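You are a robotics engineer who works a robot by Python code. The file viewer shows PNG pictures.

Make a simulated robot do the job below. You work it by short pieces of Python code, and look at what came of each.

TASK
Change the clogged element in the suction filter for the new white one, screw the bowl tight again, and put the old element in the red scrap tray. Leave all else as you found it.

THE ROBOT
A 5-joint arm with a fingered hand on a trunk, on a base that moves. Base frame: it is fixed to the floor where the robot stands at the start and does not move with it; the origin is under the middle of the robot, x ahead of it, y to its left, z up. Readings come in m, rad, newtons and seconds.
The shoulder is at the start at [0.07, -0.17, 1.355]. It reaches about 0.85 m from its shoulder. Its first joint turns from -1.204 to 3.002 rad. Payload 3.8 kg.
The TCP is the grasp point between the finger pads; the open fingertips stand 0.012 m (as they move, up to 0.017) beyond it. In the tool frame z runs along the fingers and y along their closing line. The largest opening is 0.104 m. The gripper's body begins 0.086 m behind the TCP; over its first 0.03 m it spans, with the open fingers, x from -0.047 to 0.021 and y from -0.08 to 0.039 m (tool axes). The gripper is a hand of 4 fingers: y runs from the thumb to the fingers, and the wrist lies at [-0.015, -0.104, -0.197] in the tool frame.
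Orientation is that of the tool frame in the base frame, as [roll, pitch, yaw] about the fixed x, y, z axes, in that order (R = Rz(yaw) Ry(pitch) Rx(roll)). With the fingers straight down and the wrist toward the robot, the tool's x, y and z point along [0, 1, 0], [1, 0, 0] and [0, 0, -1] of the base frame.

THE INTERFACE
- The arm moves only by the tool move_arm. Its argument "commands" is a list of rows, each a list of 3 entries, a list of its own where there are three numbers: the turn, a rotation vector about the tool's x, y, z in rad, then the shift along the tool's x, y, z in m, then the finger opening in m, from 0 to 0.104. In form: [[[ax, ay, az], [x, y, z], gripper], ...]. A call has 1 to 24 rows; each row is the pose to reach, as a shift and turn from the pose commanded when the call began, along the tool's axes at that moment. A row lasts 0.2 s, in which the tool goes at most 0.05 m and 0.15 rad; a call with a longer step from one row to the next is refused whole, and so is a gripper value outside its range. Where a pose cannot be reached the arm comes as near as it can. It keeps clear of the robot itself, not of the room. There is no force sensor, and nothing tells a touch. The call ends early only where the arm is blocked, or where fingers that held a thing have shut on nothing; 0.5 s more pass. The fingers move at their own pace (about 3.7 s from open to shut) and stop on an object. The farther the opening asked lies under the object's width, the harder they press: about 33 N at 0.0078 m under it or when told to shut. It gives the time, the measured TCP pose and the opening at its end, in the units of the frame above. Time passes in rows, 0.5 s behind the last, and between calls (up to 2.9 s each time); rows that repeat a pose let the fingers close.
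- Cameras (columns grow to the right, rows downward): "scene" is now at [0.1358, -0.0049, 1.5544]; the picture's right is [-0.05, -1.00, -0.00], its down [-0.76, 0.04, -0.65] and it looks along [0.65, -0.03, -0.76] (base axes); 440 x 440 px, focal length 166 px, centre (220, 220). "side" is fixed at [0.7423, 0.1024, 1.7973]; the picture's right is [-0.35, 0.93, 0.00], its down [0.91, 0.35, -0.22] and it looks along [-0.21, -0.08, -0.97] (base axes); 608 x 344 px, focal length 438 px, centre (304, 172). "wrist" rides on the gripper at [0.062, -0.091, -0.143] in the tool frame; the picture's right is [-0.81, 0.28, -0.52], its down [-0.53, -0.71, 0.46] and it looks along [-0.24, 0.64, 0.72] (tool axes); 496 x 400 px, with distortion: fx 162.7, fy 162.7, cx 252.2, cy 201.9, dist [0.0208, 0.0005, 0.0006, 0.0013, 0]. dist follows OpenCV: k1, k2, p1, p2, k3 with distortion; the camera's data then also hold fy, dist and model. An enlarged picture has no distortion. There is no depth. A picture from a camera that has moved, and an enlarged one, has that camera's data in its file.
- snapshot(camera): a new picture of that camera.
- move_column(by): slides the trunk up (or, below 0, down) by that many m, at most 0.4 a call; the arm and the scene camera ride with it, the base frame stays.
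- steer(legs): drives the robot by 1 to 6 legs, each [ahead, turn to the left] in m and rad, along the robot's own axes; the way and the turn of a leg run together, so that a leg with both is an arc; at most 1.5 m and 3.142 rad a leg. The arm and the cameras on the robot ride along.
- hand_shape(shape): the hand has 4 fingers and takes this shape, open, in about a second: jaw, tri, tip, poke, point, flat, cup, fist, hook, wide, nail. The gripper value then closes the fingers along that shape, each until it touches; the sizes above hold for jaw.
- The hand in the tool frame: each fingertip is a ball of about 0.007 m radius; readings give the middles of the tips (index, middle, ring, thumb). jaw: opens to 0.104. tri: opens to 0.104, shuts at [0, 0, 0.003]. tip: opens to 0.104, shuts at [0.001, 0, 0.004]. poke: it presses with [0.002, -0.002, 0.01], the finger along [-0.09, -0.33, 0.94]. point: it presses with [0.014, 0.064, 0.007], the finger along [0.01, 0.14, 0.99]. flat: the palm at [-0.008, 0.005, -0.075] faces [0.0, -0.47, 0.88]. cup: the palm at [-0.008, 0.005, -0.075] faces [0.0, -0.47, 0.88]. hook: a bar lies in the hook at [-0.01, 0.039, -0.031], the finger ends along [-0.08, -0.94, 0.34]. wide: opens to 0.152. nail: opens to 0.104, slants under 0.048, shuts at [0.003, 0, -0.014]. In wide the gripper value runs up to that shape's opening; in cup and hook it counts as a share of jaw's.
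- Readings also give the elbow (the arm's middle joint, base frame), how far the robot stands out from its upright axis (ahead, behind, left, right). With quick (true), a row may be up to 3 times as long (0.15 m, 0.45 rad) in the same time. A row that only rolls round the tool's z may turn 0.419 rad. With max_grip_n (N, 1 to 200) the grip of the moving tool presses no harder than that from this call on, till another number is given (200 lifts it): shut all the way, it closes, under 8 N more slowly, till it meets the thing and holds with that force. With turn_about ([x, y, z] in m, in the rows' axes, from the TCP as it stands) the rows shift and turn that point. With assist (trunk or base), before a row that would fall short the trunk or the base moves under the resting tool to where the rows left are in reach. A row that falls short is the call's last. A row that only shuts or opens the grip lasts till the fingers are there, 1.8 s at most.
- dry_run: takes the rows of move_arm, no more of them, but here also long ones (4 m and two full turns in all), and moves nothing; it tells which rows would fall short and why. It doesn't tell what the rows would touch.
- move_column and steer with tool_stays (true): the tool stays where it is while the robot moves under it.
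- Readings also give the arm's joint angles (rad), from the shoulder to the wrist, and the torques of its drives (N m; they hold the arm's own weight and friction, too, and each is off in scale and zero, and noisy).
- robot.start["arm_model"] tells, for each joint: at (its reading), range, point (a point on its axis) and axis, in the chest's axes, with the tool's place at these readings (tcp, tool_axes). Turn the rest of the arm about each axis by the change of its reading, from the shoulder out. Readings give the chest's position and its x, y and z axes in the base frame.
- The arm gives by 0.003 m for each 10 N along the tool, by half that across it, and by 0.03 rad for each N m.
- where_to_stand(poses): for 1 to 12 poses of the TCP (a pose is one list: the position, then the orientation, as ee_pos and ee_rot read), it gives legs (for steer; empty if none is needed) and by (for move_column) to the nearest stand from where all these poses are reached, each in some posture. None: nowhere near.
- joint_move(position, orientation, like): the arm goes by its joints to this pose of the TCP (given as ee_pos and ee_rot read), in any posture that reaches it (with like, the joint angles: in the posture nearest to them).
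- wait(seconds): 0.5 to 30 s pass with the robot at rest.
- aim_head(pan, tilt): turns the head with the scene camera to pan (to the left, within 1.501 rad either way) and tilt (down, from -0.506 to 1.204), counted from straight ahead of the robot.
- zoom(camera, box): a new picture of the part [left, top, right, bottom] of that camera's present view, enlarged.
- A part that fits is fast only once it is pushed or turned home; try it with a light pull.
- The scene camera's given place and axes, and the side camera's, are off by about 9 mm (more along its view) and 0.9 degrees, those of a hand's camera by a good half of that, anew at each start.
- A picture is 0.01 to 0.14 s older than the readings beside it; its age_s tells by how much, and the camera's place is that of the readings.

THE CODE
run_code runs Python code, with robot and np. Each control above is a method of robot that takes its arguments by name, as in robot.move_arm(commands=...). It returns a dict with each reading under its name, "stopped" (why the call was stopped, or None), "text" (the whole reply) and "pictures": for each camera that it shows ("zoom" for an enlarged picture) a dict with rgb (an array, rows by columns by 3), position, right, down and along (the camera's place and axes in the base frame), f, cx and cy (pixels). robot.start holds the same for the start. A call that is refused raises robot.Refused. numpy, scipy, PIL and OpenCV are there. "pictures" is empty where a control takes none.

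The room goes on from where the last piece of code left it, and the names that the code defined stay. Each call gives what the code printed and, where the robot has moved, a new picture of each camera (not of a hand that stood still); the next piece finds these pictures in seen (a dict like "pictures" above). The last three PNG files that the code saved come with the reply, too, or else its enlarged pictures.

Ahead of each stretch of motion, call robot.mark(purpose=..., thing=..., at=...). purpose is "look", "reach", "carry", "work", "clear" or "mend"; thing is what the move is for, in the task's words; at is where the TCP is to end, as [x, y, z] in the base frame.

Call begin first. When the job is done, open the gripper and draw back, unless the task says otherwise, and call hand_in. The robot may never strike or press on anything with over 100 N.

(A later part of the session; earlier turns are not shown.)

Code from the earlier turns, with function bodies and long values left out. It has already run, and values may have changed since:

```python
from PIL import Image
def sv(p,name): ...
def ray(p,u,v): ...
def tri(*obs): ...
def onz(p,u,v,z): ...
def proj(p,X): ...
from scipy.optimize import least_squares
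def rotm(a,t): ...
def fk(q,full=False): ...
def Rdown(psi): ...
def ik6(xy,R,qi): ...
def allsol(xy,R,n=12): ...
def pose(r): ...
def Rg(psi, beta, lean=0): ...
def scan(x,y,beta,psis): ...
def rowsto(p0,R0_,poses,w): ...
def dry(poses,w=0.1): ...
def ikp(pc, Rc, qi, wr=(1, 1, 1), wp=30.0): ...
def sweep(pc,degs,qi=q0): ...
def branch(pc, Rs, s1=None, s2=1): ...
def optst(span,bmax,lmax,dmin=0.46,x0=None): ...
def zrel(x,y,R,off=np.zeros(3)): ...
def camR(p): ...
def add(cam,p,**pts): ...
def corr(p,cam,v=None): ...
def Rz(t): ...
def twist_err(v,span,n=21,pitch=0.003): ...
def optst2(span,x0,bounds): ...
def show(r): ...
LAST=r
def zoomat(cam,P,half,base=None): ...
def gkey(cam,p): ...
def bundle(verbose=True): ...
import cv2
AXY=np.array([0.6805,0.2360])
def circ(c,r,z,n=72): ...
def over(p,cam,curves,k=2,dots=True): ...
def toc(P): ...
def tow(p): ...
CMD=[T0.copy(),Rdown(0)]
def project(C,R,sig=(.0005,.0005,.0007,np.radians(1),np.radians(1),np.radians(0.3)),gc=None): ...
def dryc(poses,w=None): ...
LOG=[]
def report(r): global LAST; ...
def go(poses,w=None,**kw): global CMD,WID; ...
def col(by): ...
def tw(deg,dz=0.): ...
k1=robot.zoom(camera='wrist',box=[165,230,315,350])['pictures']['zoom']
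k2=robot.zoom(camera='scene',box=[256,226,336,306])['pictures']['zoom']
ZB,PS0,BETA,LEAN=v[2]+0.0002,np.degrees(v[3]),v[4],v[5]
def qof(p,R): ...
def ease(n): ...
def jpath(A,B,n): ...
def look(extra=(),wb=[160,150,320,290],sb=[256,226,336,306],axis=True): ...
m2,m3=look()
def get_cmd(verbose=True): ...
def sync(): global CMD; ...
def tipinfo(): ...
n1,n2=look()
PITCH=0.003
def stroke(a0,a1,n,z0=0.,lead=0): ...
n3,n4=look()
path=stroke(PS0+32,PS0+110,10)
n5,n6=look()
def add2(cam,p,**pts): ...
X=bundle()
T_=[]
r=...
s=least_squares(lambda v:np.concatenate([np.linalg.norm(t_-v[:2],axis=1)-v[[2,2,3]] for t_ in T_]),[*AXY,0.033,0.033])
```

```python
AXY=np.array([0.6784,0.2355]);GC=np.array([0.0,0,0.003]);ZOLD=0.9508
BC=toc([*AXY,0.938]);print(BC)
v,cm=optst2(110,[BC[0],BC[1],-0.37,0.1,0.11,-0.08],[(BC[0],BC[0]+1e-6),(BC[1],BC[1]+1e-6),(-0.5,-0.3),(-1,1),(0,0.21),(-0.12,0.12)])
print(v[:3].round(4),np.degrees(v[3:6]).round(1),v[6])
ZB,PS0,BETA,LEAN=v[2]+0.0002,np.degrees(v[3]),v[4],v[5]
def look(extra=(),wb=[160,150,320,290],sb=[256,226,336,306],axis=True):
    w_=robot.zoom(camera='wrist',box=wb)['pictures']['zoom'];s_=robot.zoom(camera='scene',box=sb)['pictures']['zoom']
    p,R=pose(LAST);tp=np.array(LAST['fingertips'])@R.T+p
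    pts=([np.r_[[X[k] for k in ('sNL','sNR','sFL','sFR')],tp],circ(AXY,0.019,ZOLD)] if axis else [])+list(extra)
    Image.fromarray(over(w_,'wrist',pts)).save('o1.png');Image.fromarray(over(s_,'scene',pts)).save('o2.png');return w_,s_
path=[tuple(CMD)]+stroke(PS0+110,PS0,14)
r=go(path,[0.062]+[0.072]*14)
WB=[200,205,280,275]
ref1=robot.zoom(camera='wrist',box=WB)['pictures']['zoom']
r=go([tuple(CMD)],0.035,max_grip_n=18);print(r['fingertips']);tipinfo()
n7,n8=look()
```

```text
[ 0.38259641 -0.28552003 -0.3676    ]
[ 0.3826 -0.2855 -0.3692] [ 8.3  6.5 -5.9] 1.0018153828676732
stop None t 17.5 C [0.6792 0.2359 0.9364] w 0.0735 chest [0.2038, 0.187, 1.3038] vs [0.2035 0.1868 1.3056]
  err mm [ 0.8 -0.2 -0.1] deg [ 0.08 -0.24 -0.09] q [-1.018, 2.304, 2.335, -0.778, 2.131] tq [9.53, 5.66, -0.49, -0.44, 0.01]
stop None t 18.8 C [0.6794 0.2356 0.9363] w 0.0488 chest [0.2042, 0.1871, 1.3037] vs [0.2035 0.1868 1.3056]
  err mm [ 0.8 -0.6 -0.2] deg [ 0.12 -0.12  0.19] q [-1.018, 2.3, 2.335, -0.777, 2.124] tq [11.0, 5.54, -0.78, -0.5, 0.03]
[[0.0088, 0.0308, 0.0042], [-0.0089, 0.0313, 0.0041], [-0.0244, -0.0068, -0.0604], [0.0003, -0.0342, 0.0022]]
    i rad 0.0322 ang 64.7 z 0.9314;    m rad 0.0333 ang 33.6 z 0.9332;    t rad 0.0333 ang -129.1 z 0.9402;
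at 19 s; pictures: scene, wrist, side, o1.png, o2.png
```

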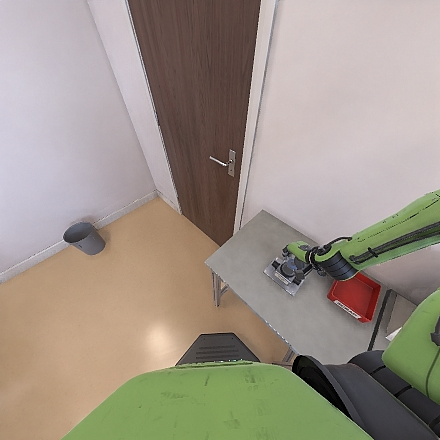

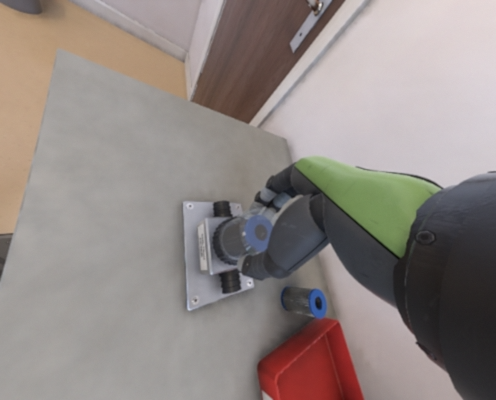

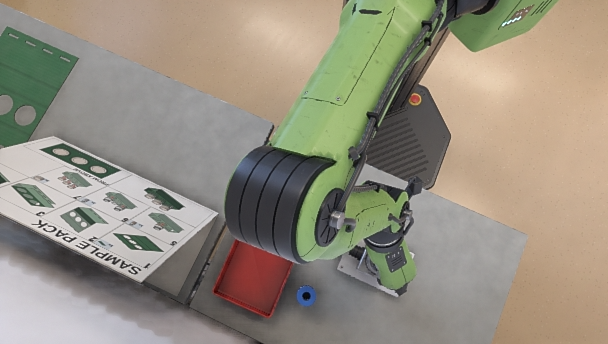

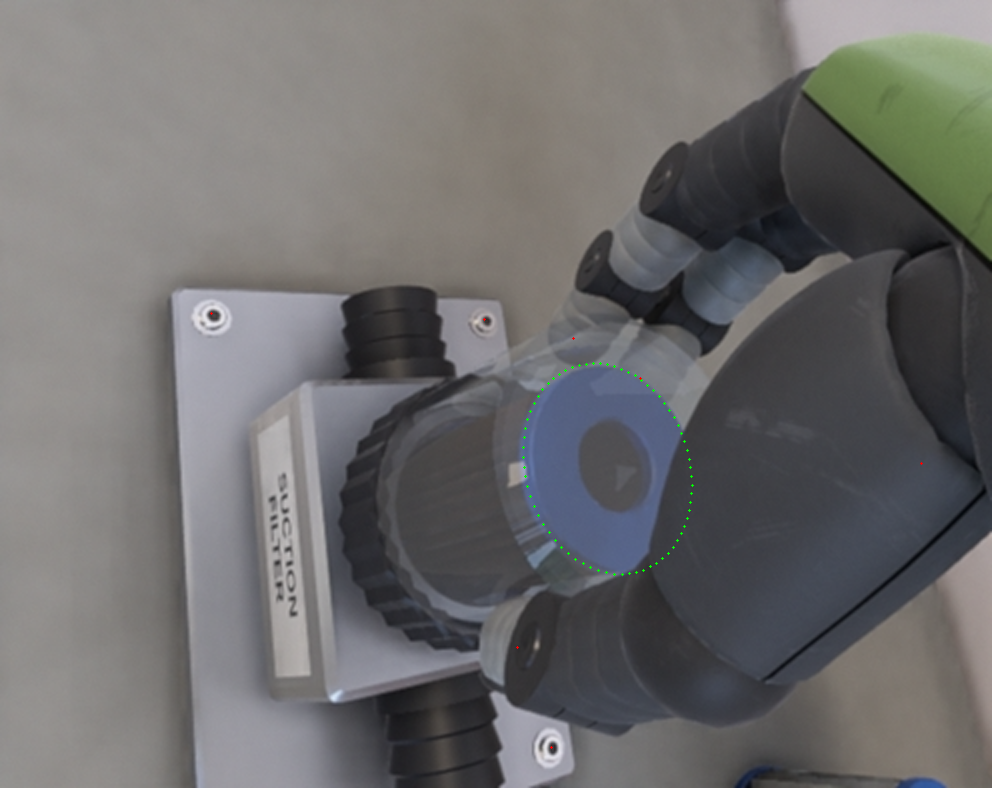

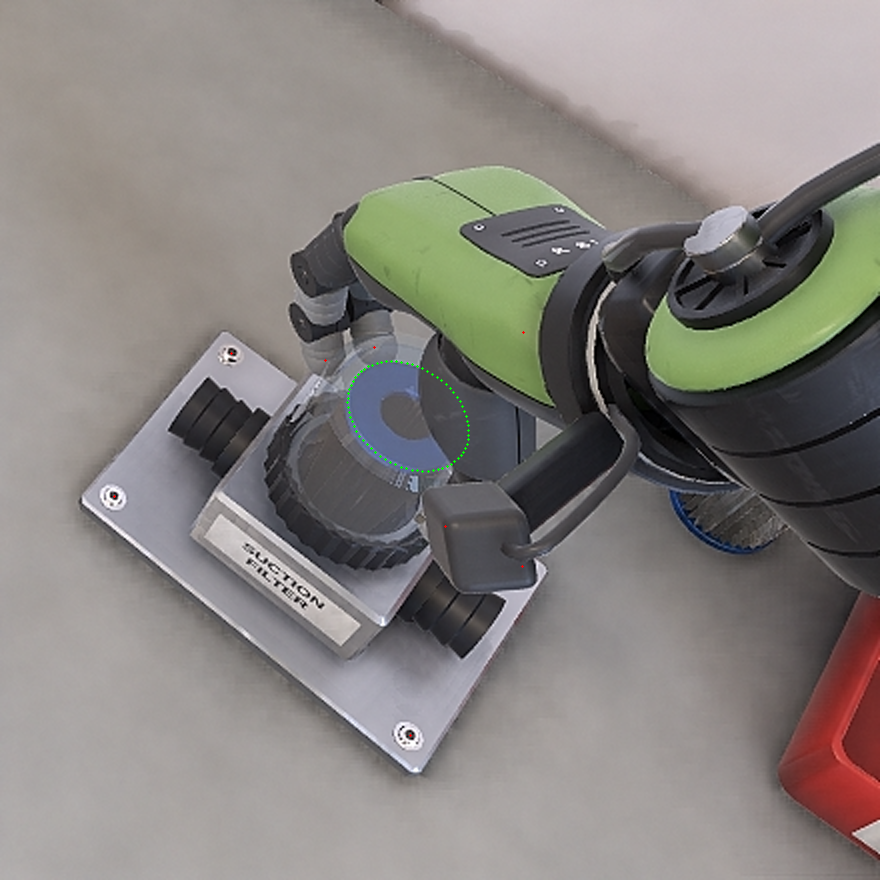

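```python
PITCH=0.004
path=stroke(PS0,PS0+110,14)
path[-1]=tw(PS0+110,110/360*PITCH+0.0015)[:2]
r=go(path);print(r['fingertips']);tipinfo()
n9,n10=look(extra=[circ(AXY,0.0275,0.957)])
```

```text
stop None t 22.1 C [0.6778 0.2351 0.9374] w 0.0466 chest [0.2041, 0.1874, 1.304] vs [0.2035 0.1868 1.3056]
  err mm [-0.8 -0.  -1.8] deg [0.1  0.21 0.23] q [-1.045, 2.417, 1.829, 0.618, 0.476] tq [13.32, 6.22, -3.04, 0.3, 0.07]
[[0.0089, 0.0326, 0.005], [-0.0086, 0.032, 0.0048], [-0.0245, -0.0042, -0.0652], [-0.0011, -0.0331, 0.0027]]
    i rad 0.0339 ang 176.2 z 0.9318;    m rad 0.0332 ang 146.2 z 0.9338;    t rad 0.0326 ang -18.7 z 0.9406;
at 22 s; pictures: scene, wrist, side, o1.png, o2.png
```

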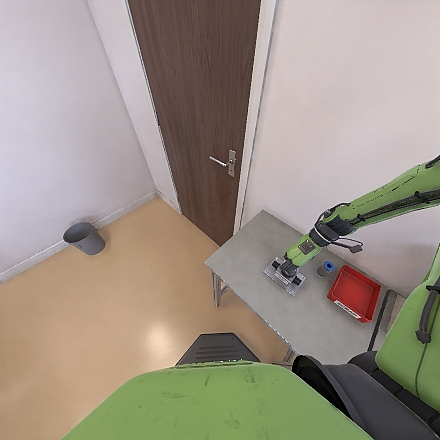

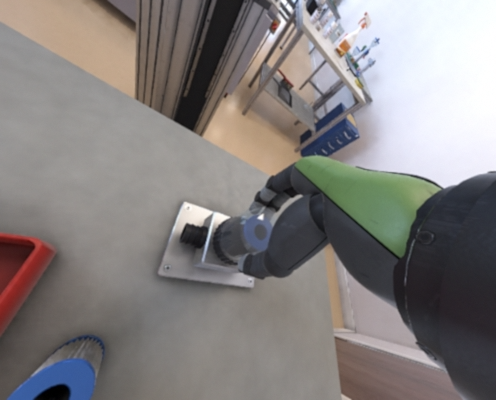

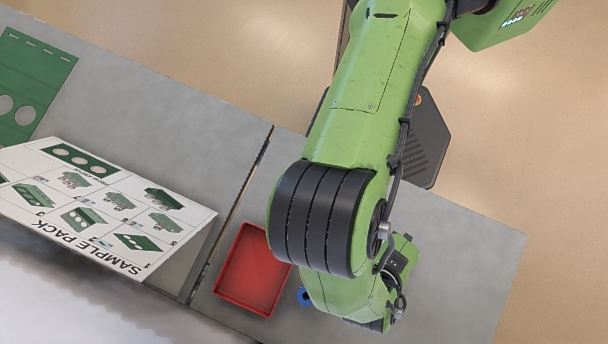

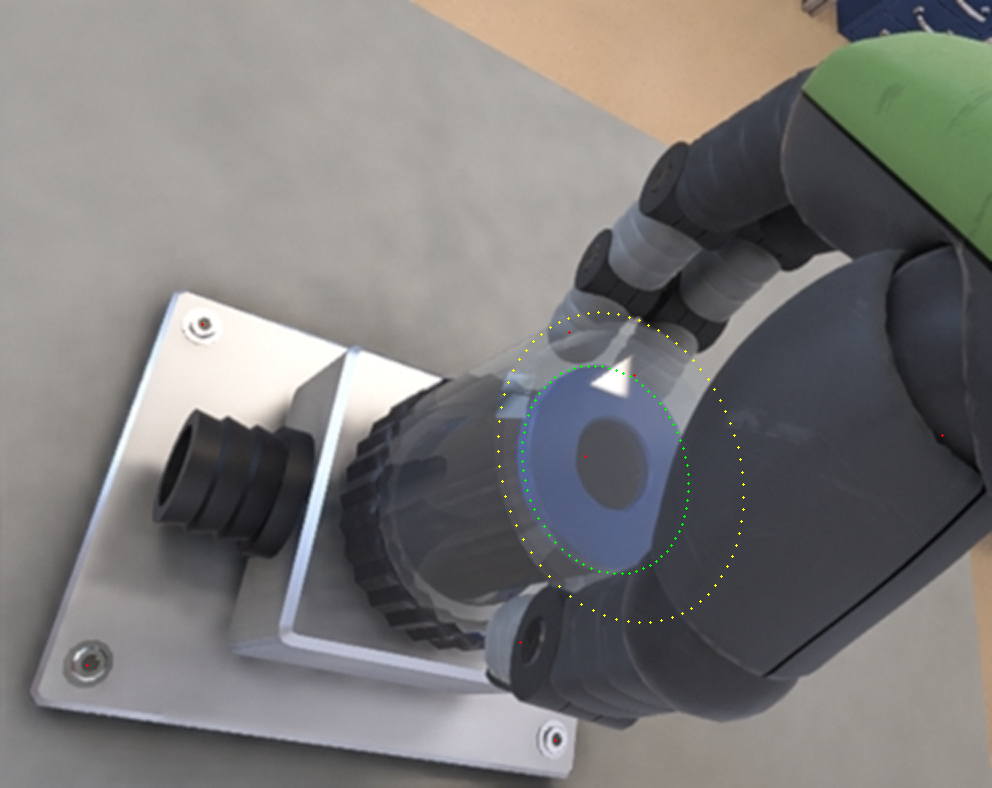

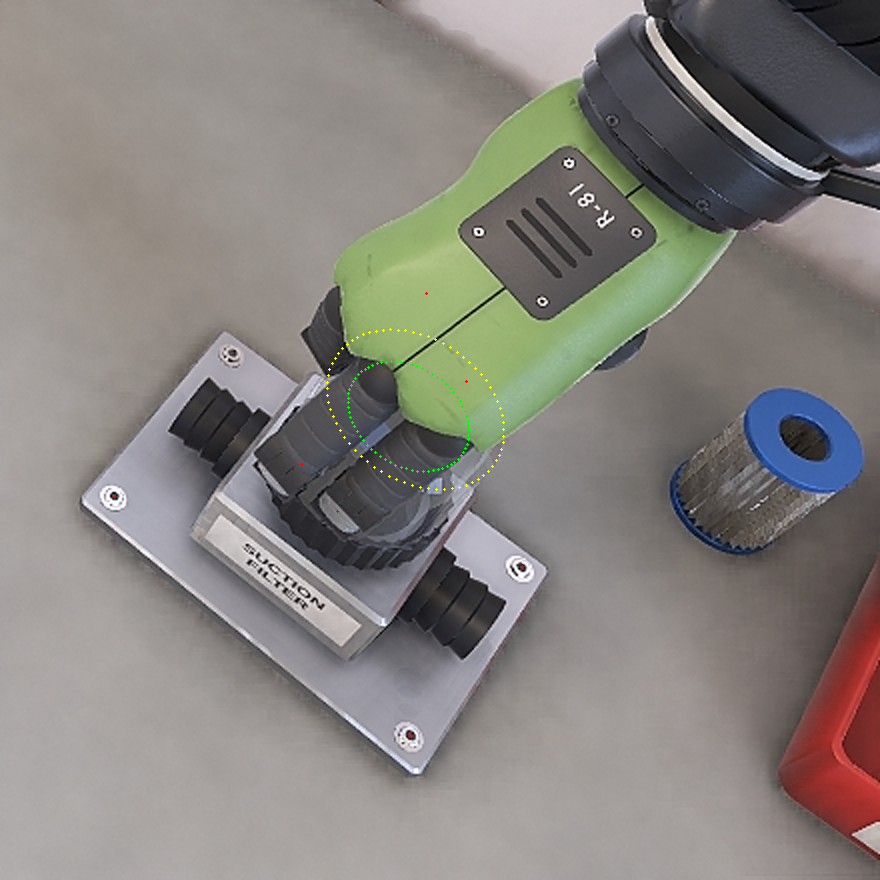

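```python
r=go([tuple(CMD)],0.062)
fr1=robot.zoom(camera='wrist',box=WB)['pictures']['zoom']
r=go(stroke(PS0+110,PS0,14),0.072)
ref2=robot.zoom(camera='wrist',box=WB)['pictures']['zoom']
r=go([tuple(CMD)],0.035);tipinfo()
path=stroke(PS0,PS0+110,14)
path[-1]=tw(PS0+110,110/360*PITCH+0.0015)[:2]
r=go(path);print(r['fingertips']);tipinfo()
n11,n12=look(extra=[circ(AXY,0.0275,0.957)])
Image.fromarray(np.hstack([ref1['rgb'],ref2['rgb']]).astype(np.uint8)).save('o3.png')
```

```text
stop None t 23.4 C [0.6787 0.2356 0.9386] w 0.0639 chest [0.2039, 0.187, 1.304] vs [0.2035 0.1868 1.3056]
  err mm [ 0.2 -0.2 -0.6] deg [0.08 0.13 0.05] q [-1.044, 2.417, 1.827, 0.62, 0.48] tq [11.72, 5.44, -2.33, 0.42, 0.0]
stop None t 26.7 C [0.678  0.2352 0.9369] w 0.074 chest [0.2038, 0.1873, 1.3038] vs [0.2035 0.1868 1.3056]
  err mm [-0.5  0.   0.4] deg [ 0.02 -0.19 -0.21] q [-1.019, 2.307, 2.337, -0.784, 2.133] tq [9.53, 6.14, -0.95, -0.39, -0.01]
stop None t 28.4 C [0.6784 0.2352 0.937 ] w 0.0477 chest [0.204, 0.1866, 1.305] vs [0.2035 0.1868 1.3056]
  err mm [-0.2 -0.2  0.5] deg [ 0.02 -0.19  0.14] q [-1.018, 2.304, 2.337, -0.782, 2.128] tq [11.71, 5.49, -0.73, -0.75, -0.04]
    i rad 0.0312 ang 65.7 z 0.9331;    m rad 0.0323 ang 34.3 z 0.9337;    t rad 0.0356 ang -129.3 z 0.9401;
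stop None t 31.7 C [0.6782 0.2353 0.9378] w 0.0464 chest [0.2042, 0.1868, 1.3045] vs [0.2035 0.1868 1.3056]
  err mm [-0.3 -0.1 -1.4] deg [0.19 0.06 0.12] q [-1.042, 2.416, 1.834, 0.614, 0.475] tq [13.37, 6.3, -1.87, 0.92, -0.04]
[[0.0085, 0.0306, 0.0033], [-0.0075, 0.031, 0.0042], [-0.0248, -0.0043, -0.0655], [0.0001, -0.0335, 0.0028]]
    i rad 0.0317 ang 176.1 z 0.9340;    m rad 0.0318 ang 146.9 z 0.9348;    t rad 0.0333 ang -20.3 z 0.9409;
at 32 s; pictures: scene, wrist, side, o1.png, o2.png, o3.png
```

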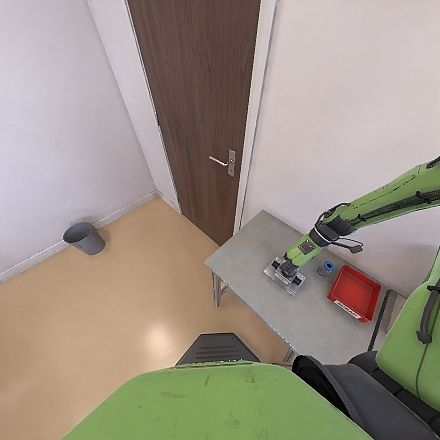

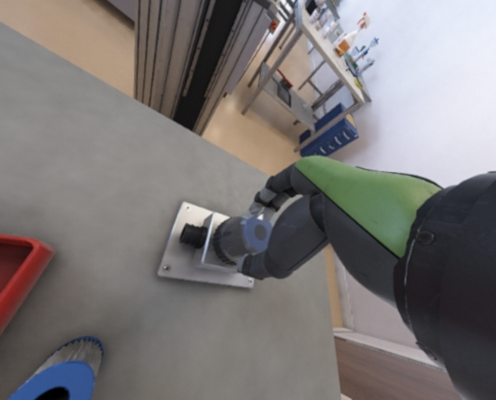

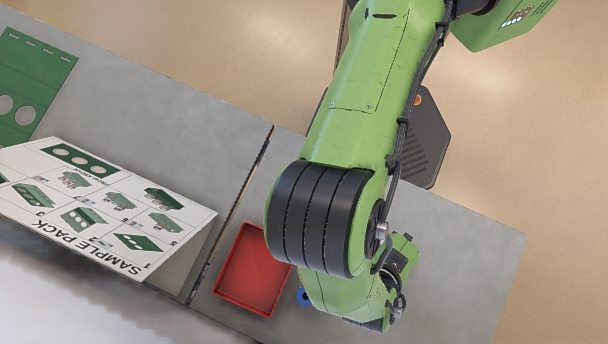

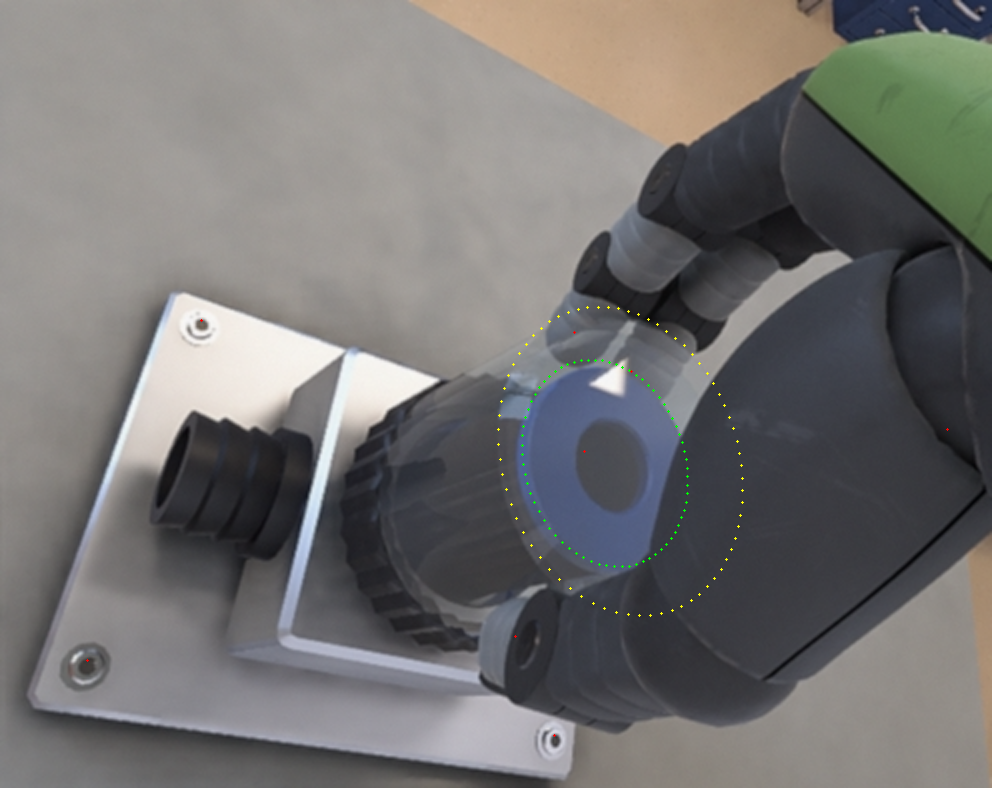

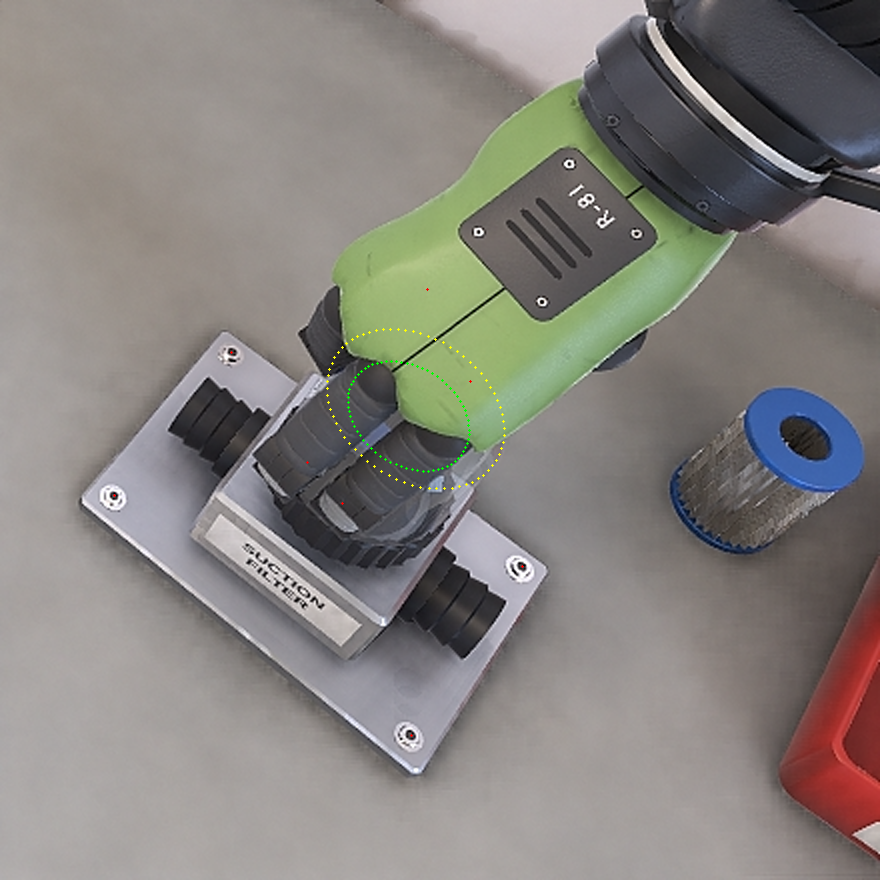

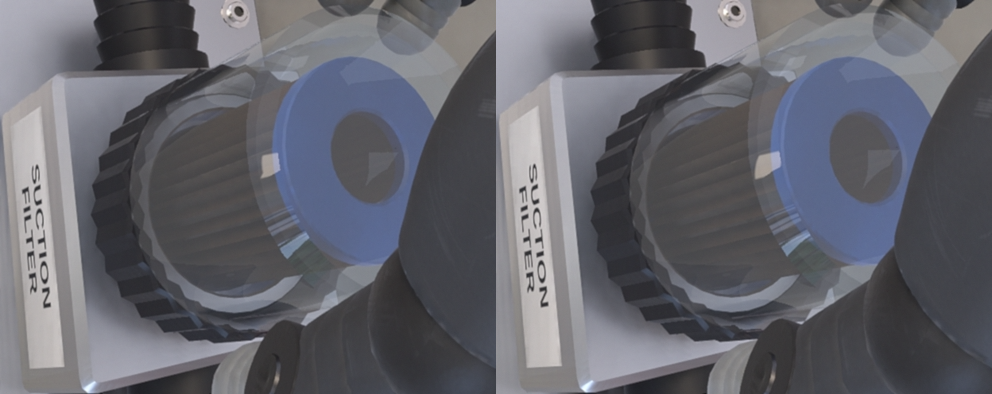

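```python
REFS=[ref1,ref2]
def unscrew(bias=0.002):
    go([tuple(CMD)]+stroke(PS0+110,PS0,14),[0.062]+[0.072]*14)
    REFS.append(robot.zoom(camera='wrist',box=WB)['pictures']['zoom'])
    go([tuple(CMD)],0.035);tipinfo()
    path=stroke(PS0,PS0+110,14)
    path[-1]=tw(PS0+110,110/360*PITCH+bias)[:2]
    r=go(path);print(r['fingertips']);tipinfo()
unscrew()
n11,n12=look(extra=[circ(AXY,0.0275,0.957)])
Image.fromarray(np.hstack([x['rgb'] for x in REFS[-2:]]).astype(np.uint8)).save('o3.png')
```

```text
stop None t 36.3 C [0.6796 0.2358 0.9363] w 0.0728 chest [0.2023, 0.1868, 1.3045] vs [0.2035 0.1868 1.3056]
  err mm [ 1.  -0.6 -0.2] deg [ 0.3  -0.15  0.36] q [-1.016, 2.3, 2.332, -0.768, 2.124] tq [10.3, 6.22, -0.81, -0.32, 0.04]
stop None t 37.6 C [0.6795 0.2359 0.9366] w 0.0478 chest [0.2023, 0.1871, 1.3045] vs [0.2035 0.1868 1.3056]
  err mm [ 1.  -0.5  0.1] deg [ 0.23 -0.04  0.41] q [-1.014, 2.297, 2.332, -0.768, 2.119] tq [11.01, 5.42, -1.01, -0.71, -0.05]
    i rad 0.0336 ang 65.3 z 0.9320;    m rad 0.0329 ang 36.9 z 0.9337;    t rad 0.0330 ang -129.1 z 0.9398;
stop None t 40.9 C [0.6776 0.2339 0.9384] w 0.0461 chest [0.2028, 0.1873, 1.3062] vs [0.2035 0.1868 1.3056]
  err mm [-1.7 -0.7 -1.3] deg [0.54 0.11 0.22] q [-1.045, 2.409, 1.829, 0.62, 0.468] tq [13.79, 6.44, -3.3, 0.33, -0.03]
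[[0.0092, 0.0318, 0.0038], [-0.0092, 0.0319, 0.0054], [-0.0248, -0.0039, -0.0655], [-0.0019, -0.0333, 0.0024]]
    i rad 0.0336 ang 179.2 z 0.9342;    m rad 0.0328 ang 146.9 z 0.9346;    t rad 0.0329 ang -19.5 z 0.9418;
at 41 s; pictures: scene, wrist, side, o1.png, o2.png, o3.png
```

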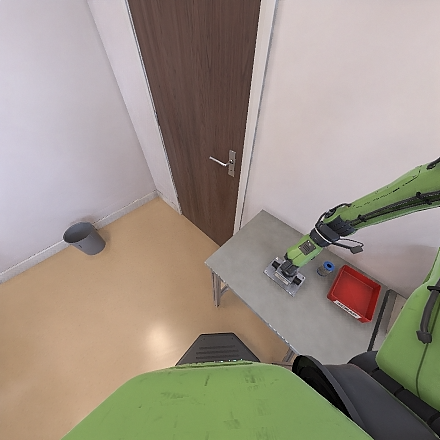

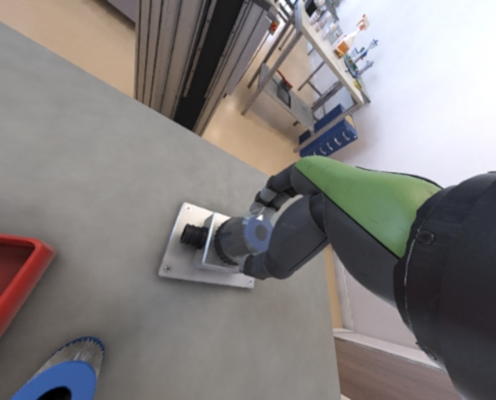

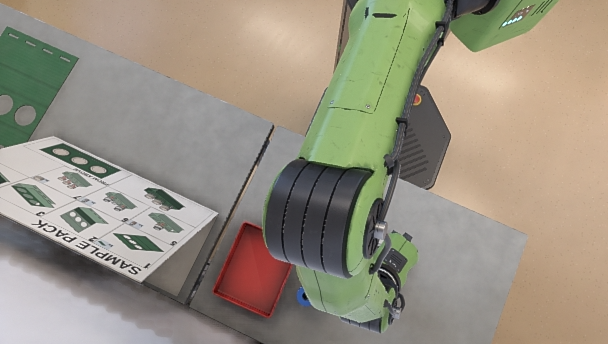

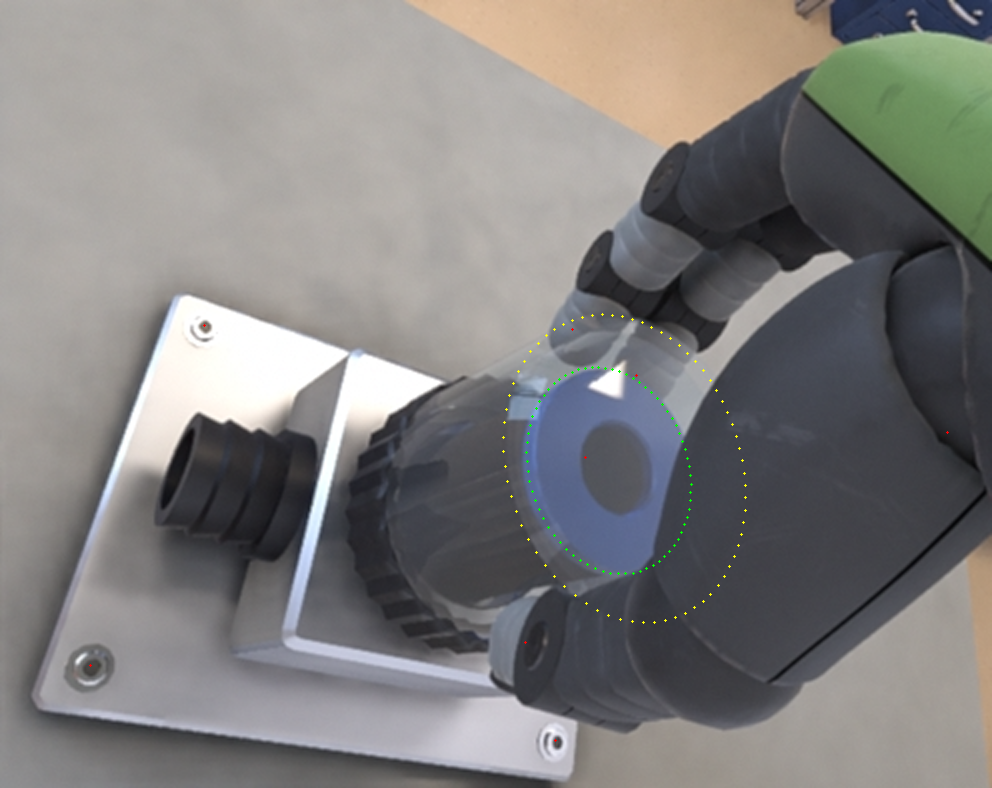

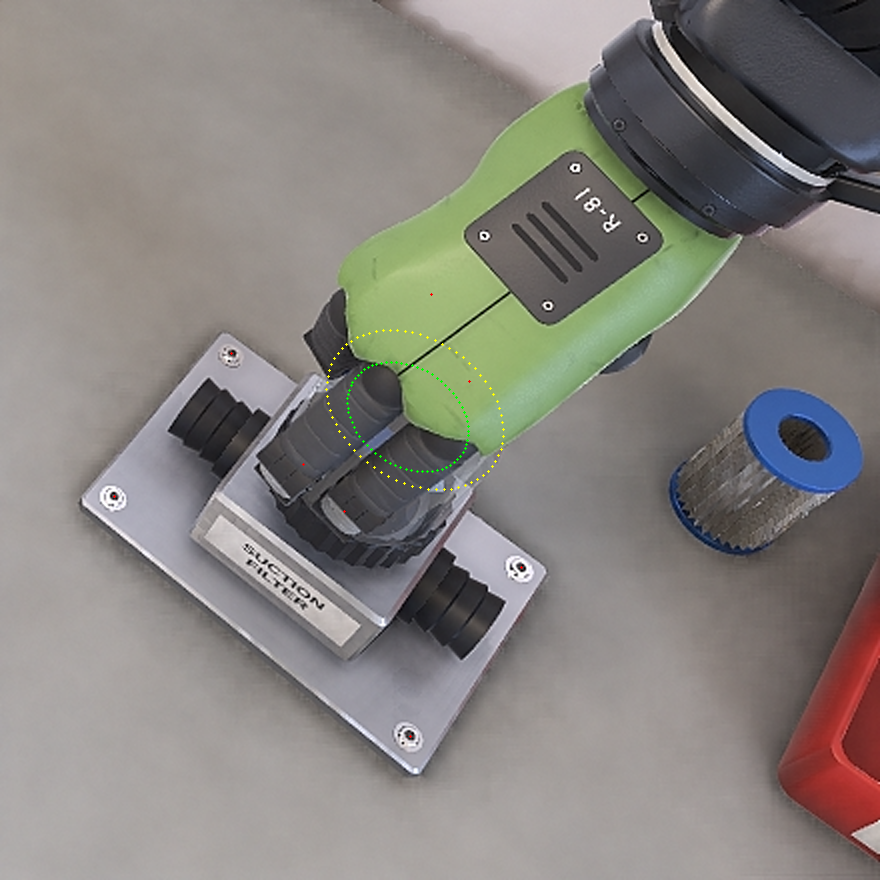

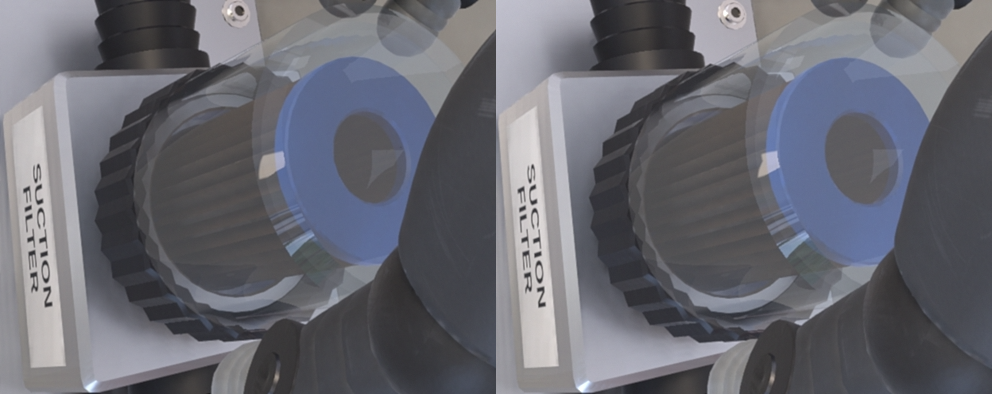

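```python
pa=robot.zoom(camera='wrist',box=WB)['pictures']['zoom']
r=col(0.003);print(r['fingertips']);tipinfo()
pb=robot.zoom(camera='wrist',box=WB)['pictures']['zoom']
Image.fromarray(np.hstack([fr1['rgb'],pa['rgb'],pb['rgb']]).astype(np.uint8)).save('o3.png')
```

```text
stop None t 41.6 C [0.6778 0.2357 0.938 ] w 0.0462 chest [0.2051, 0.1875, 1.3074] vs [0.2035 0.1868 1.3086]
  err mm [-0.4  0.4 -4.7] deg [0.19 0.05 0.13] q [-1.047, 2.412, 1.831, 0.614, 0.471] tq [15.57, 5.82, -3.46, 0.94, 0.02]
[[0.0093, 0.0321, 0.0037], [-0.0087, 0.0328, 0.0044], [-0.0248, -0.0039, -0.0655], [-0.0009, -0.0331, 0.003]]
    i rad 0.0337 ang 176.1 z 0.9337;    m rad 0.0344 ang 145.5 z 0.9348;    t rad 0.0324 ang -18.1 z 0.9409;
at 42 s; pictures: scene, wrist, side, o3.png
```

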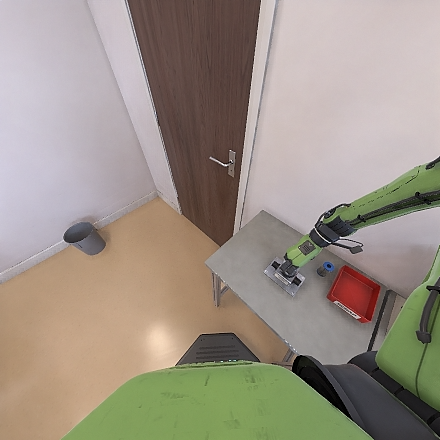

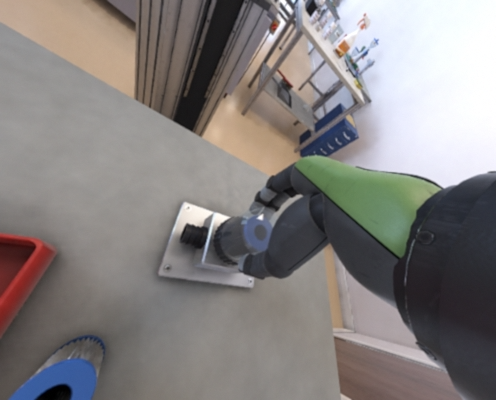

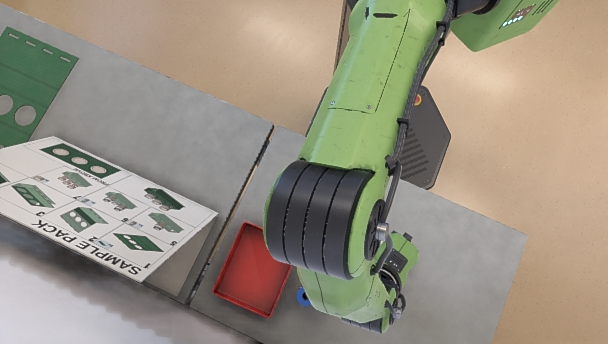

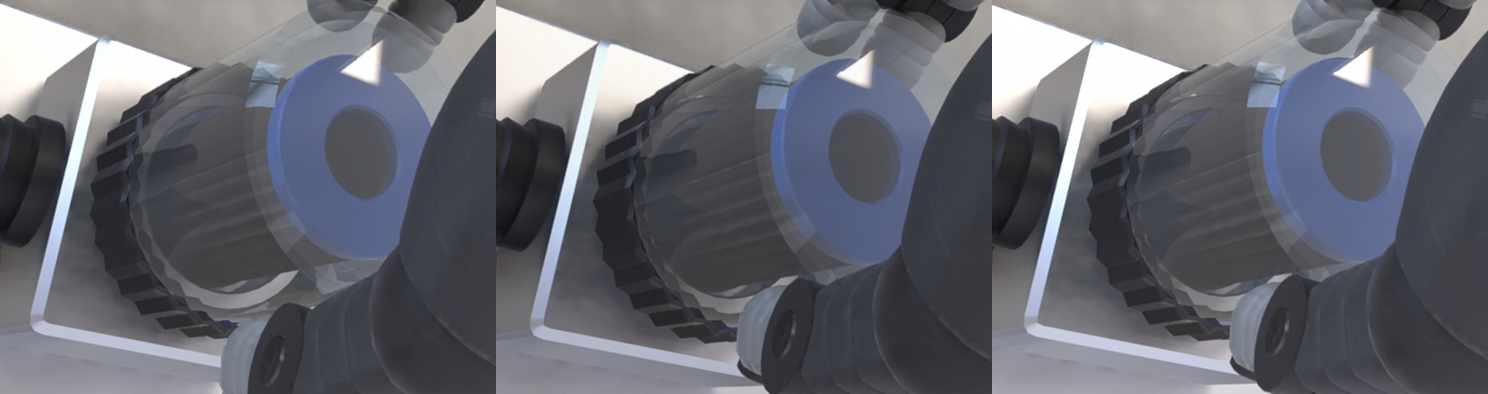

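```python
sync()
unscrew(0.003)
pb=robot.zoom(camera='wrist',box=WB)['pictures']['zoom']
Image.fromarray(np.vstack([np.hstack([x['rgb'] for x in REFS[-2:]]),np.hstack([pa['rgb'],pb['rgb']])]).astype(np.uint8)).save('o3.png')
```

```text
cmd - mine mm [-0.5 -0.2 -0.6] deg [ 0.04 -0.01 -0.03] | meas - cmd [ 0.1  0.6 -4.1] fit 0.0011
stop None t 45.8 C [0.6784 0.2349 0.9396] w 0.0731 chest [0.2038, 0.1865, 1.3076] vs [0.2035 0.1868 1.3086]
  err mm [-0.4 -0.4  0.1] deg [-0.08 -0.32 -0.2 ] q [-1.019, 2.311, 2.339, -0.787, 2.136] tq [9.72, 6.18, -0.83, -0.34, -0.04]
stop None t 47.1 C [0.6785 0.2345 0.9394] w 0.0479 chest [0.2039, 0.1866, 1.3076] vs [0.2035 0.1868 1.3086]
  err mm [-0.6 -0.8 -0.1] deg [-0.14 -0.27  0.14] q [-1.019, 2.306, 2.339, -0.785, 2.129] tq [11.45, 5.46, -0.76, -0.64, 0.02]
    i rad 0.0320 ang 65.6 z 0.9342;    m rad 0.0315 ang 33.3 z 0.9361;    t rad 0.0344 ang -131.0 z 0.9435;
stop None t 50.4 C [0.6779 0.2347 0.9415] w 0.046 chest [0.2032, 0.1874, 1.307] vs [0.2035 0.1868 1.3086]
  err mm [-1.  -0.4 -2.1] deg [ 0.14  0.13 -0.01] q [-1.044, 2.41, 1.827, 0.623, 0.476] tq [15.06, 6.77, -3.17, 0.66, 0.01]
[[0.0096, 0.0318, 0.0042], [-0.0089, 0.0326, 0.004], [-0.0247, -0.0036, -0.0662], [-0.0003, -0.0332, 0.0033]]
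    i rad 0.0333 ang 178.2 z 0.9368;    m rad 0.0336 ang 146.3 z 0.9389;    t rad 0.0329 ang -20.8 z 0.9439;
at 50 s; pictures: scene, wrist, side, o3.png
```

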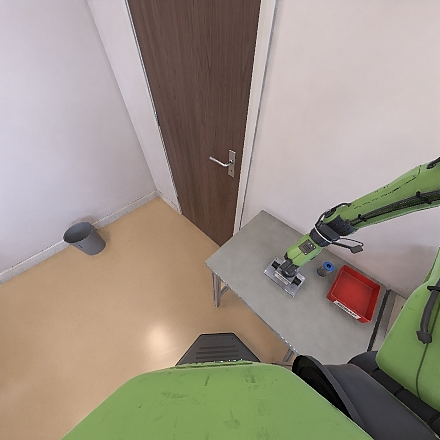

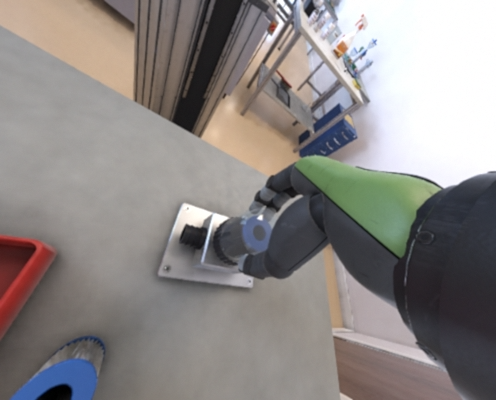

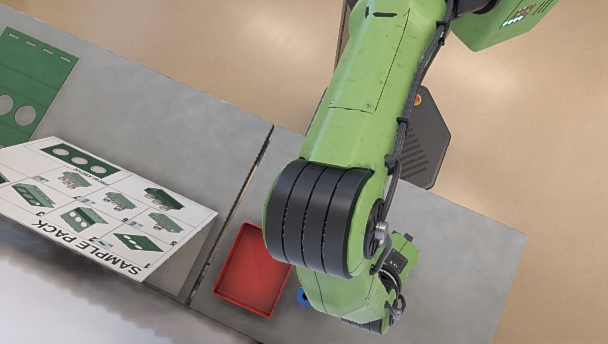

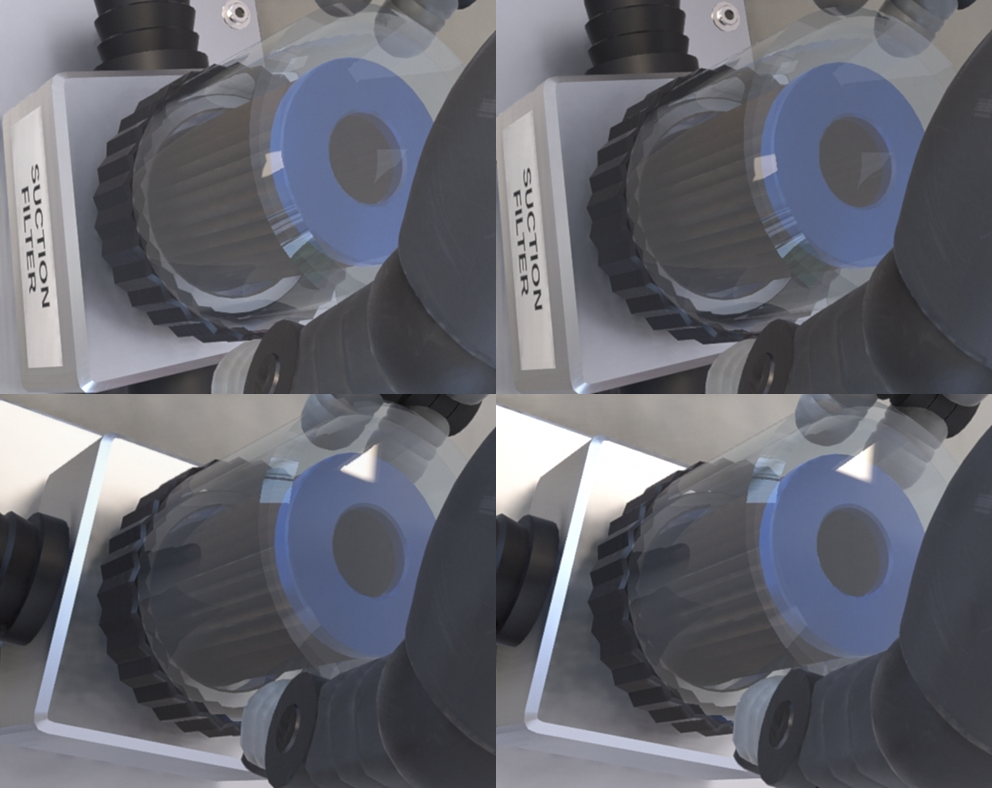

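```python
from scipy.ndimage import map_coordinates
def samp(p,cam,P,sh=(0,0)):
    uv=proj(corr(p,cam),P.reshape(-1,3))+sh;im=np.asarray(p['rgb']).astype(float)
    return np.stack([map_coordinates(im[...,c],[uv[:,1]-0.5,uv[:,0]-0.5],order=1) for c in range(3)],-1).reshape(*P.shape[:2],3)
def bluefit(p,cam,c,z,r=0.0082,angs=None):
    # pixel shift of the element's hole against its predicted place
    im=np.asarray(p['rgb']).astype(float);bl=im[...,2]-im[...,0];pc=corr(p,cam)
    o=proj(pc,circ(c,r+0.0007,z));i=proj(pc,circ(c,r-0.0007,z));o2=proj(pc,circ(c,0.0197,z));i2=proj(pc,circ(c,0.0183,z))
    def sc_(s):
        g=lambda u:map_coordinates(bl,[u[:,1]+s[1]-.5,u[:,0]+s[0]-.5],order=1).sum()
        return -(g(o)-g(i)+g(i2)-g(o2))
    best=min(((sc_((x,y)),x,y) for x in np.arange(-8,8.1,.5) for y in np.arange(-8,8.1,.5)))
    return np.array(best[1:])
def unwrap(p,cam='wrist',a0=None,sh=None,ztop=None):
    if a0 is None: dv=p['position'][:2]-AXY;a0=np.degrees(np.arctan2(dv[1],dv[0]))
    if sh is None: sh=bluefit(p,cam,AXY,ztop or ZOLD)
    t=np.radians(a0+np.linspace(-30,30,180));zz=np.linspace(0.925,0.880,450)
    P=np.stack(np.broadcast_arrays(AXY[0]+0.0295*np.cos(t)[None],AXY[1]+0.0295*np.sin(t)[None],zz[:,None]),-1)
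    im=np.clip(samp(p,cam,P,sh)*1.5,0,255).astype(np.uint8).copy()
    for z in np.arange(0.885,0.925,0.005): 
        y=int((0.925-z)/0.045*449);cv2.line(im,(0,y),(25,y),(255,0,0),1);cv2.putText(im,'%.3f'%z,(28,y+4),0,0.35,(255,255,0),1)
    return im
Image.fromarray(np.hstack([unwrap(x,a0=180) for x in [m2]+REFS]+[unwrap(x,a0=290) for x in (pa,pb)])).save('o3.png')
```

```text
at 50 s; pictures: o3.png
```

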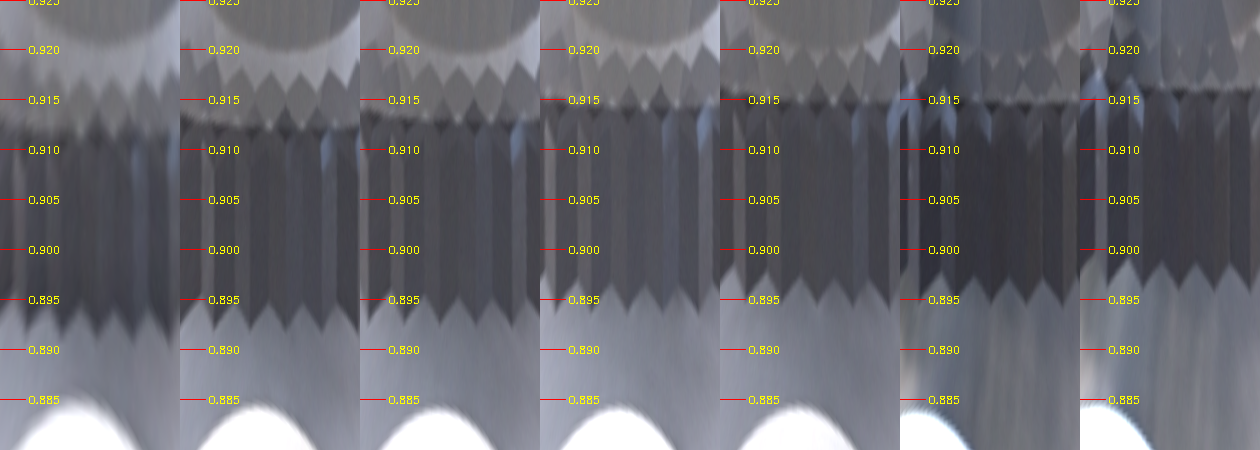

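```python
PITCH=0.003
ENDS=[pa,pb]
unscrew(0.0035)
ENDS.append(robot.zoom(camera='wrist',box=WB)['pictures']['zoom'])
Image.fromarray(np.hstack([unwrap(x,a0=180) for x in REFS[-3:]]+[unwrap(x,a0=290) for x in ENDS[-3:]])).save('o3.png')
```

```text
stop None t 54.5 C [0.6777 0.2361 0.9406] w 0.0724 chest [0.2028, 0.1879, 1.3095] vs [0.2035 0.1868 1.3086]
  err mm [-0.2  0.9  1.1] deg [-0.18 -0.04 -0.05] q [-1.023, 2.314, 2.335, -0.784, 2.14] tq [10.31, 5.07, -0.73, -0.32, -0.05]
stop None t 55.8 C [0.6784 0.2366 0.9404] w 0.0483 chest [0.2032, 0.1872, 1.3086] vs [0.2035 0.1868 1.3086]
  err mm [0.7 0.8 0.9] deg [-0.11 -0.09  0.07] q [-1.021, 2.307, 2.335, -0.782, 2.131] tq [10.72, 6.38, -0.71, -0.55, 0.1]
    i rad 0.0336 ang 66.3 z 0.9353;    m rad 0.0326 ang 36.7 z 0.9379;    t rad 0.0332 ang -131.3 z 0.9435;
stop None t 59.1 C [0.6792 0.2336 0.941 ] w 0.0462 chest [0.2046, 0.187, 1.3066] vs [0.2035 0.1868 1.3086]
  err mm [-0.8 -2.1 -2.8] deg [0.33 0.17 0.18] q [-1.04, 2.412, 1.824, 0.634, 0.476] tq [15.15, 6.65, -3.09, 0.85, 0.07]
[[0.0081, 0.0323, 0.0048], [-0.0078, 0.0318, 0.0044], [-0.0256, -0.004, -0.0663], [-0.0008, -0.0326, 0.003]]
    i rad 0.0320 ang 177.4 z 0.9360;    m rad 0.0309 ang 148.4 z 0.9380;    t rad 0.0339 ang -20.8 z 0.9436;
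at 59 s; pictures: scene, wrist, side, o3.png
```

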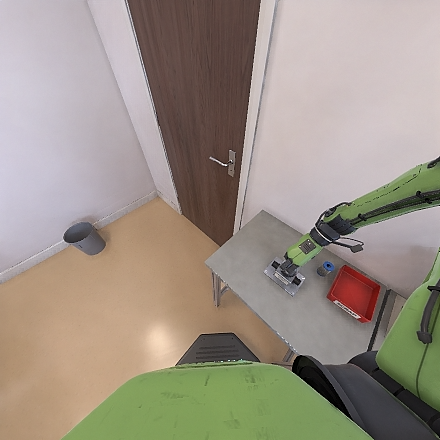

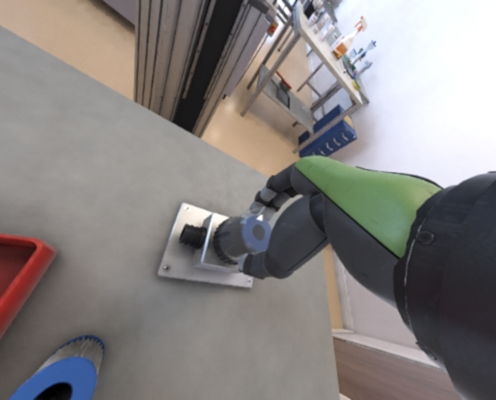

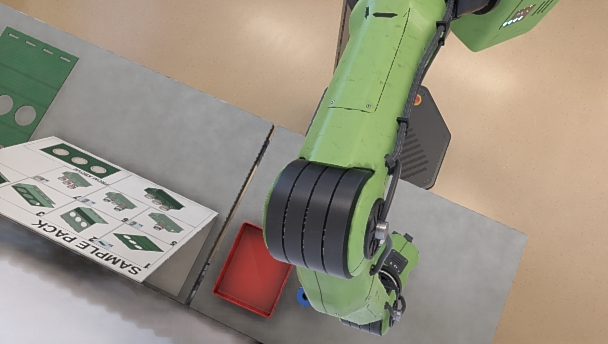

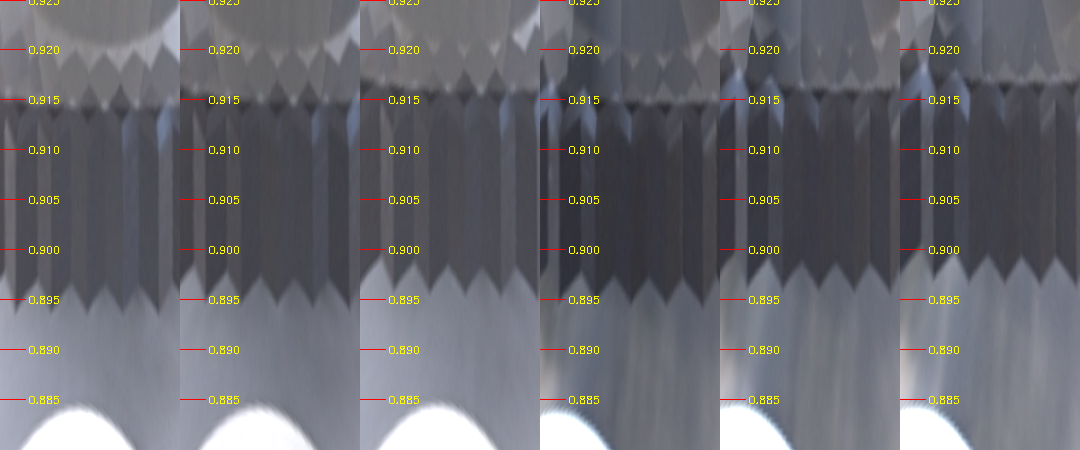

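```python
unscrew(0.0035)
ENDS.append(robot.zoom(camera='wrist',box=WB)['pictures']['zoom'])
Image.fromarray(np.hstack([unwrap(x,a0=180) for x in REFS[-3:]]+[unwrap(x,a0=290) for x in ENDS[-3:]])).save('o3.png')
```

```text
stop None t 63.1 C [0.6769 0.237  0.94  ] w 0.0733 chest [0.2031, 0.1878, 1.3092] vs [0.2035 0.1868 1.3086]
  err mm [-0.1  2.   0.5] deg [ 0.28  0.02 -0.23] q [-1.019, 2.306, 2.335, -0.777, 2.136] tq [9.64, 6.12, -0.52, -0.48, 0.02]
stop None t 64.4 C [0.6778 0.2362 0.9402] w 0.0483 chest [0.2037, 0.1868, 1.3085] vs [0.2035 0.1868 1.3086]
  err mm [0.1 0.9 0.7] deg [0.27 0.08 0.11] q [-1.018, 2.3, 2.335, -0.773, 2.126] tq [11.53, 5.49, -1.31, -0.83, -0.09]
    i rad 0.0320 ang 68.6 z 0.9352;    m rad 0.0329 ang 36.9 z 0.9365;    t rad 0.0330 ang -133.1 z 0.9436;
stop None t 67.7 C [0.6767 0.2346 0.9414] w 0.0458 chest [0.2036, 0.1859, 1.3074] vs [0.2035 0.1868 1.3086]
  err mm [-2.   0.4 -2.4] deg [ 0.25  0.06 -0.12] q [-1.04, 2.409, 1.829, 0.625, 0.478] tq [15.45, 6.97, -3.41, 0.93, -0.02]
[[0.0093, 0.0306, 0.0042], [-0.0084, 0.032, 0.0045], [-0.025, -0.0044, -0.0647], [0.0011, -0.0333, 0.0027]]
    i rad 0.0333 ang 178.5 z 0.9369;    m rad 0.0339 ang 147.9 z 0.9383;    t rad 0.0320 ang -24.5 z 0.9442;
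at 68 s; pictures: scene, wrist, side, o3.png
```

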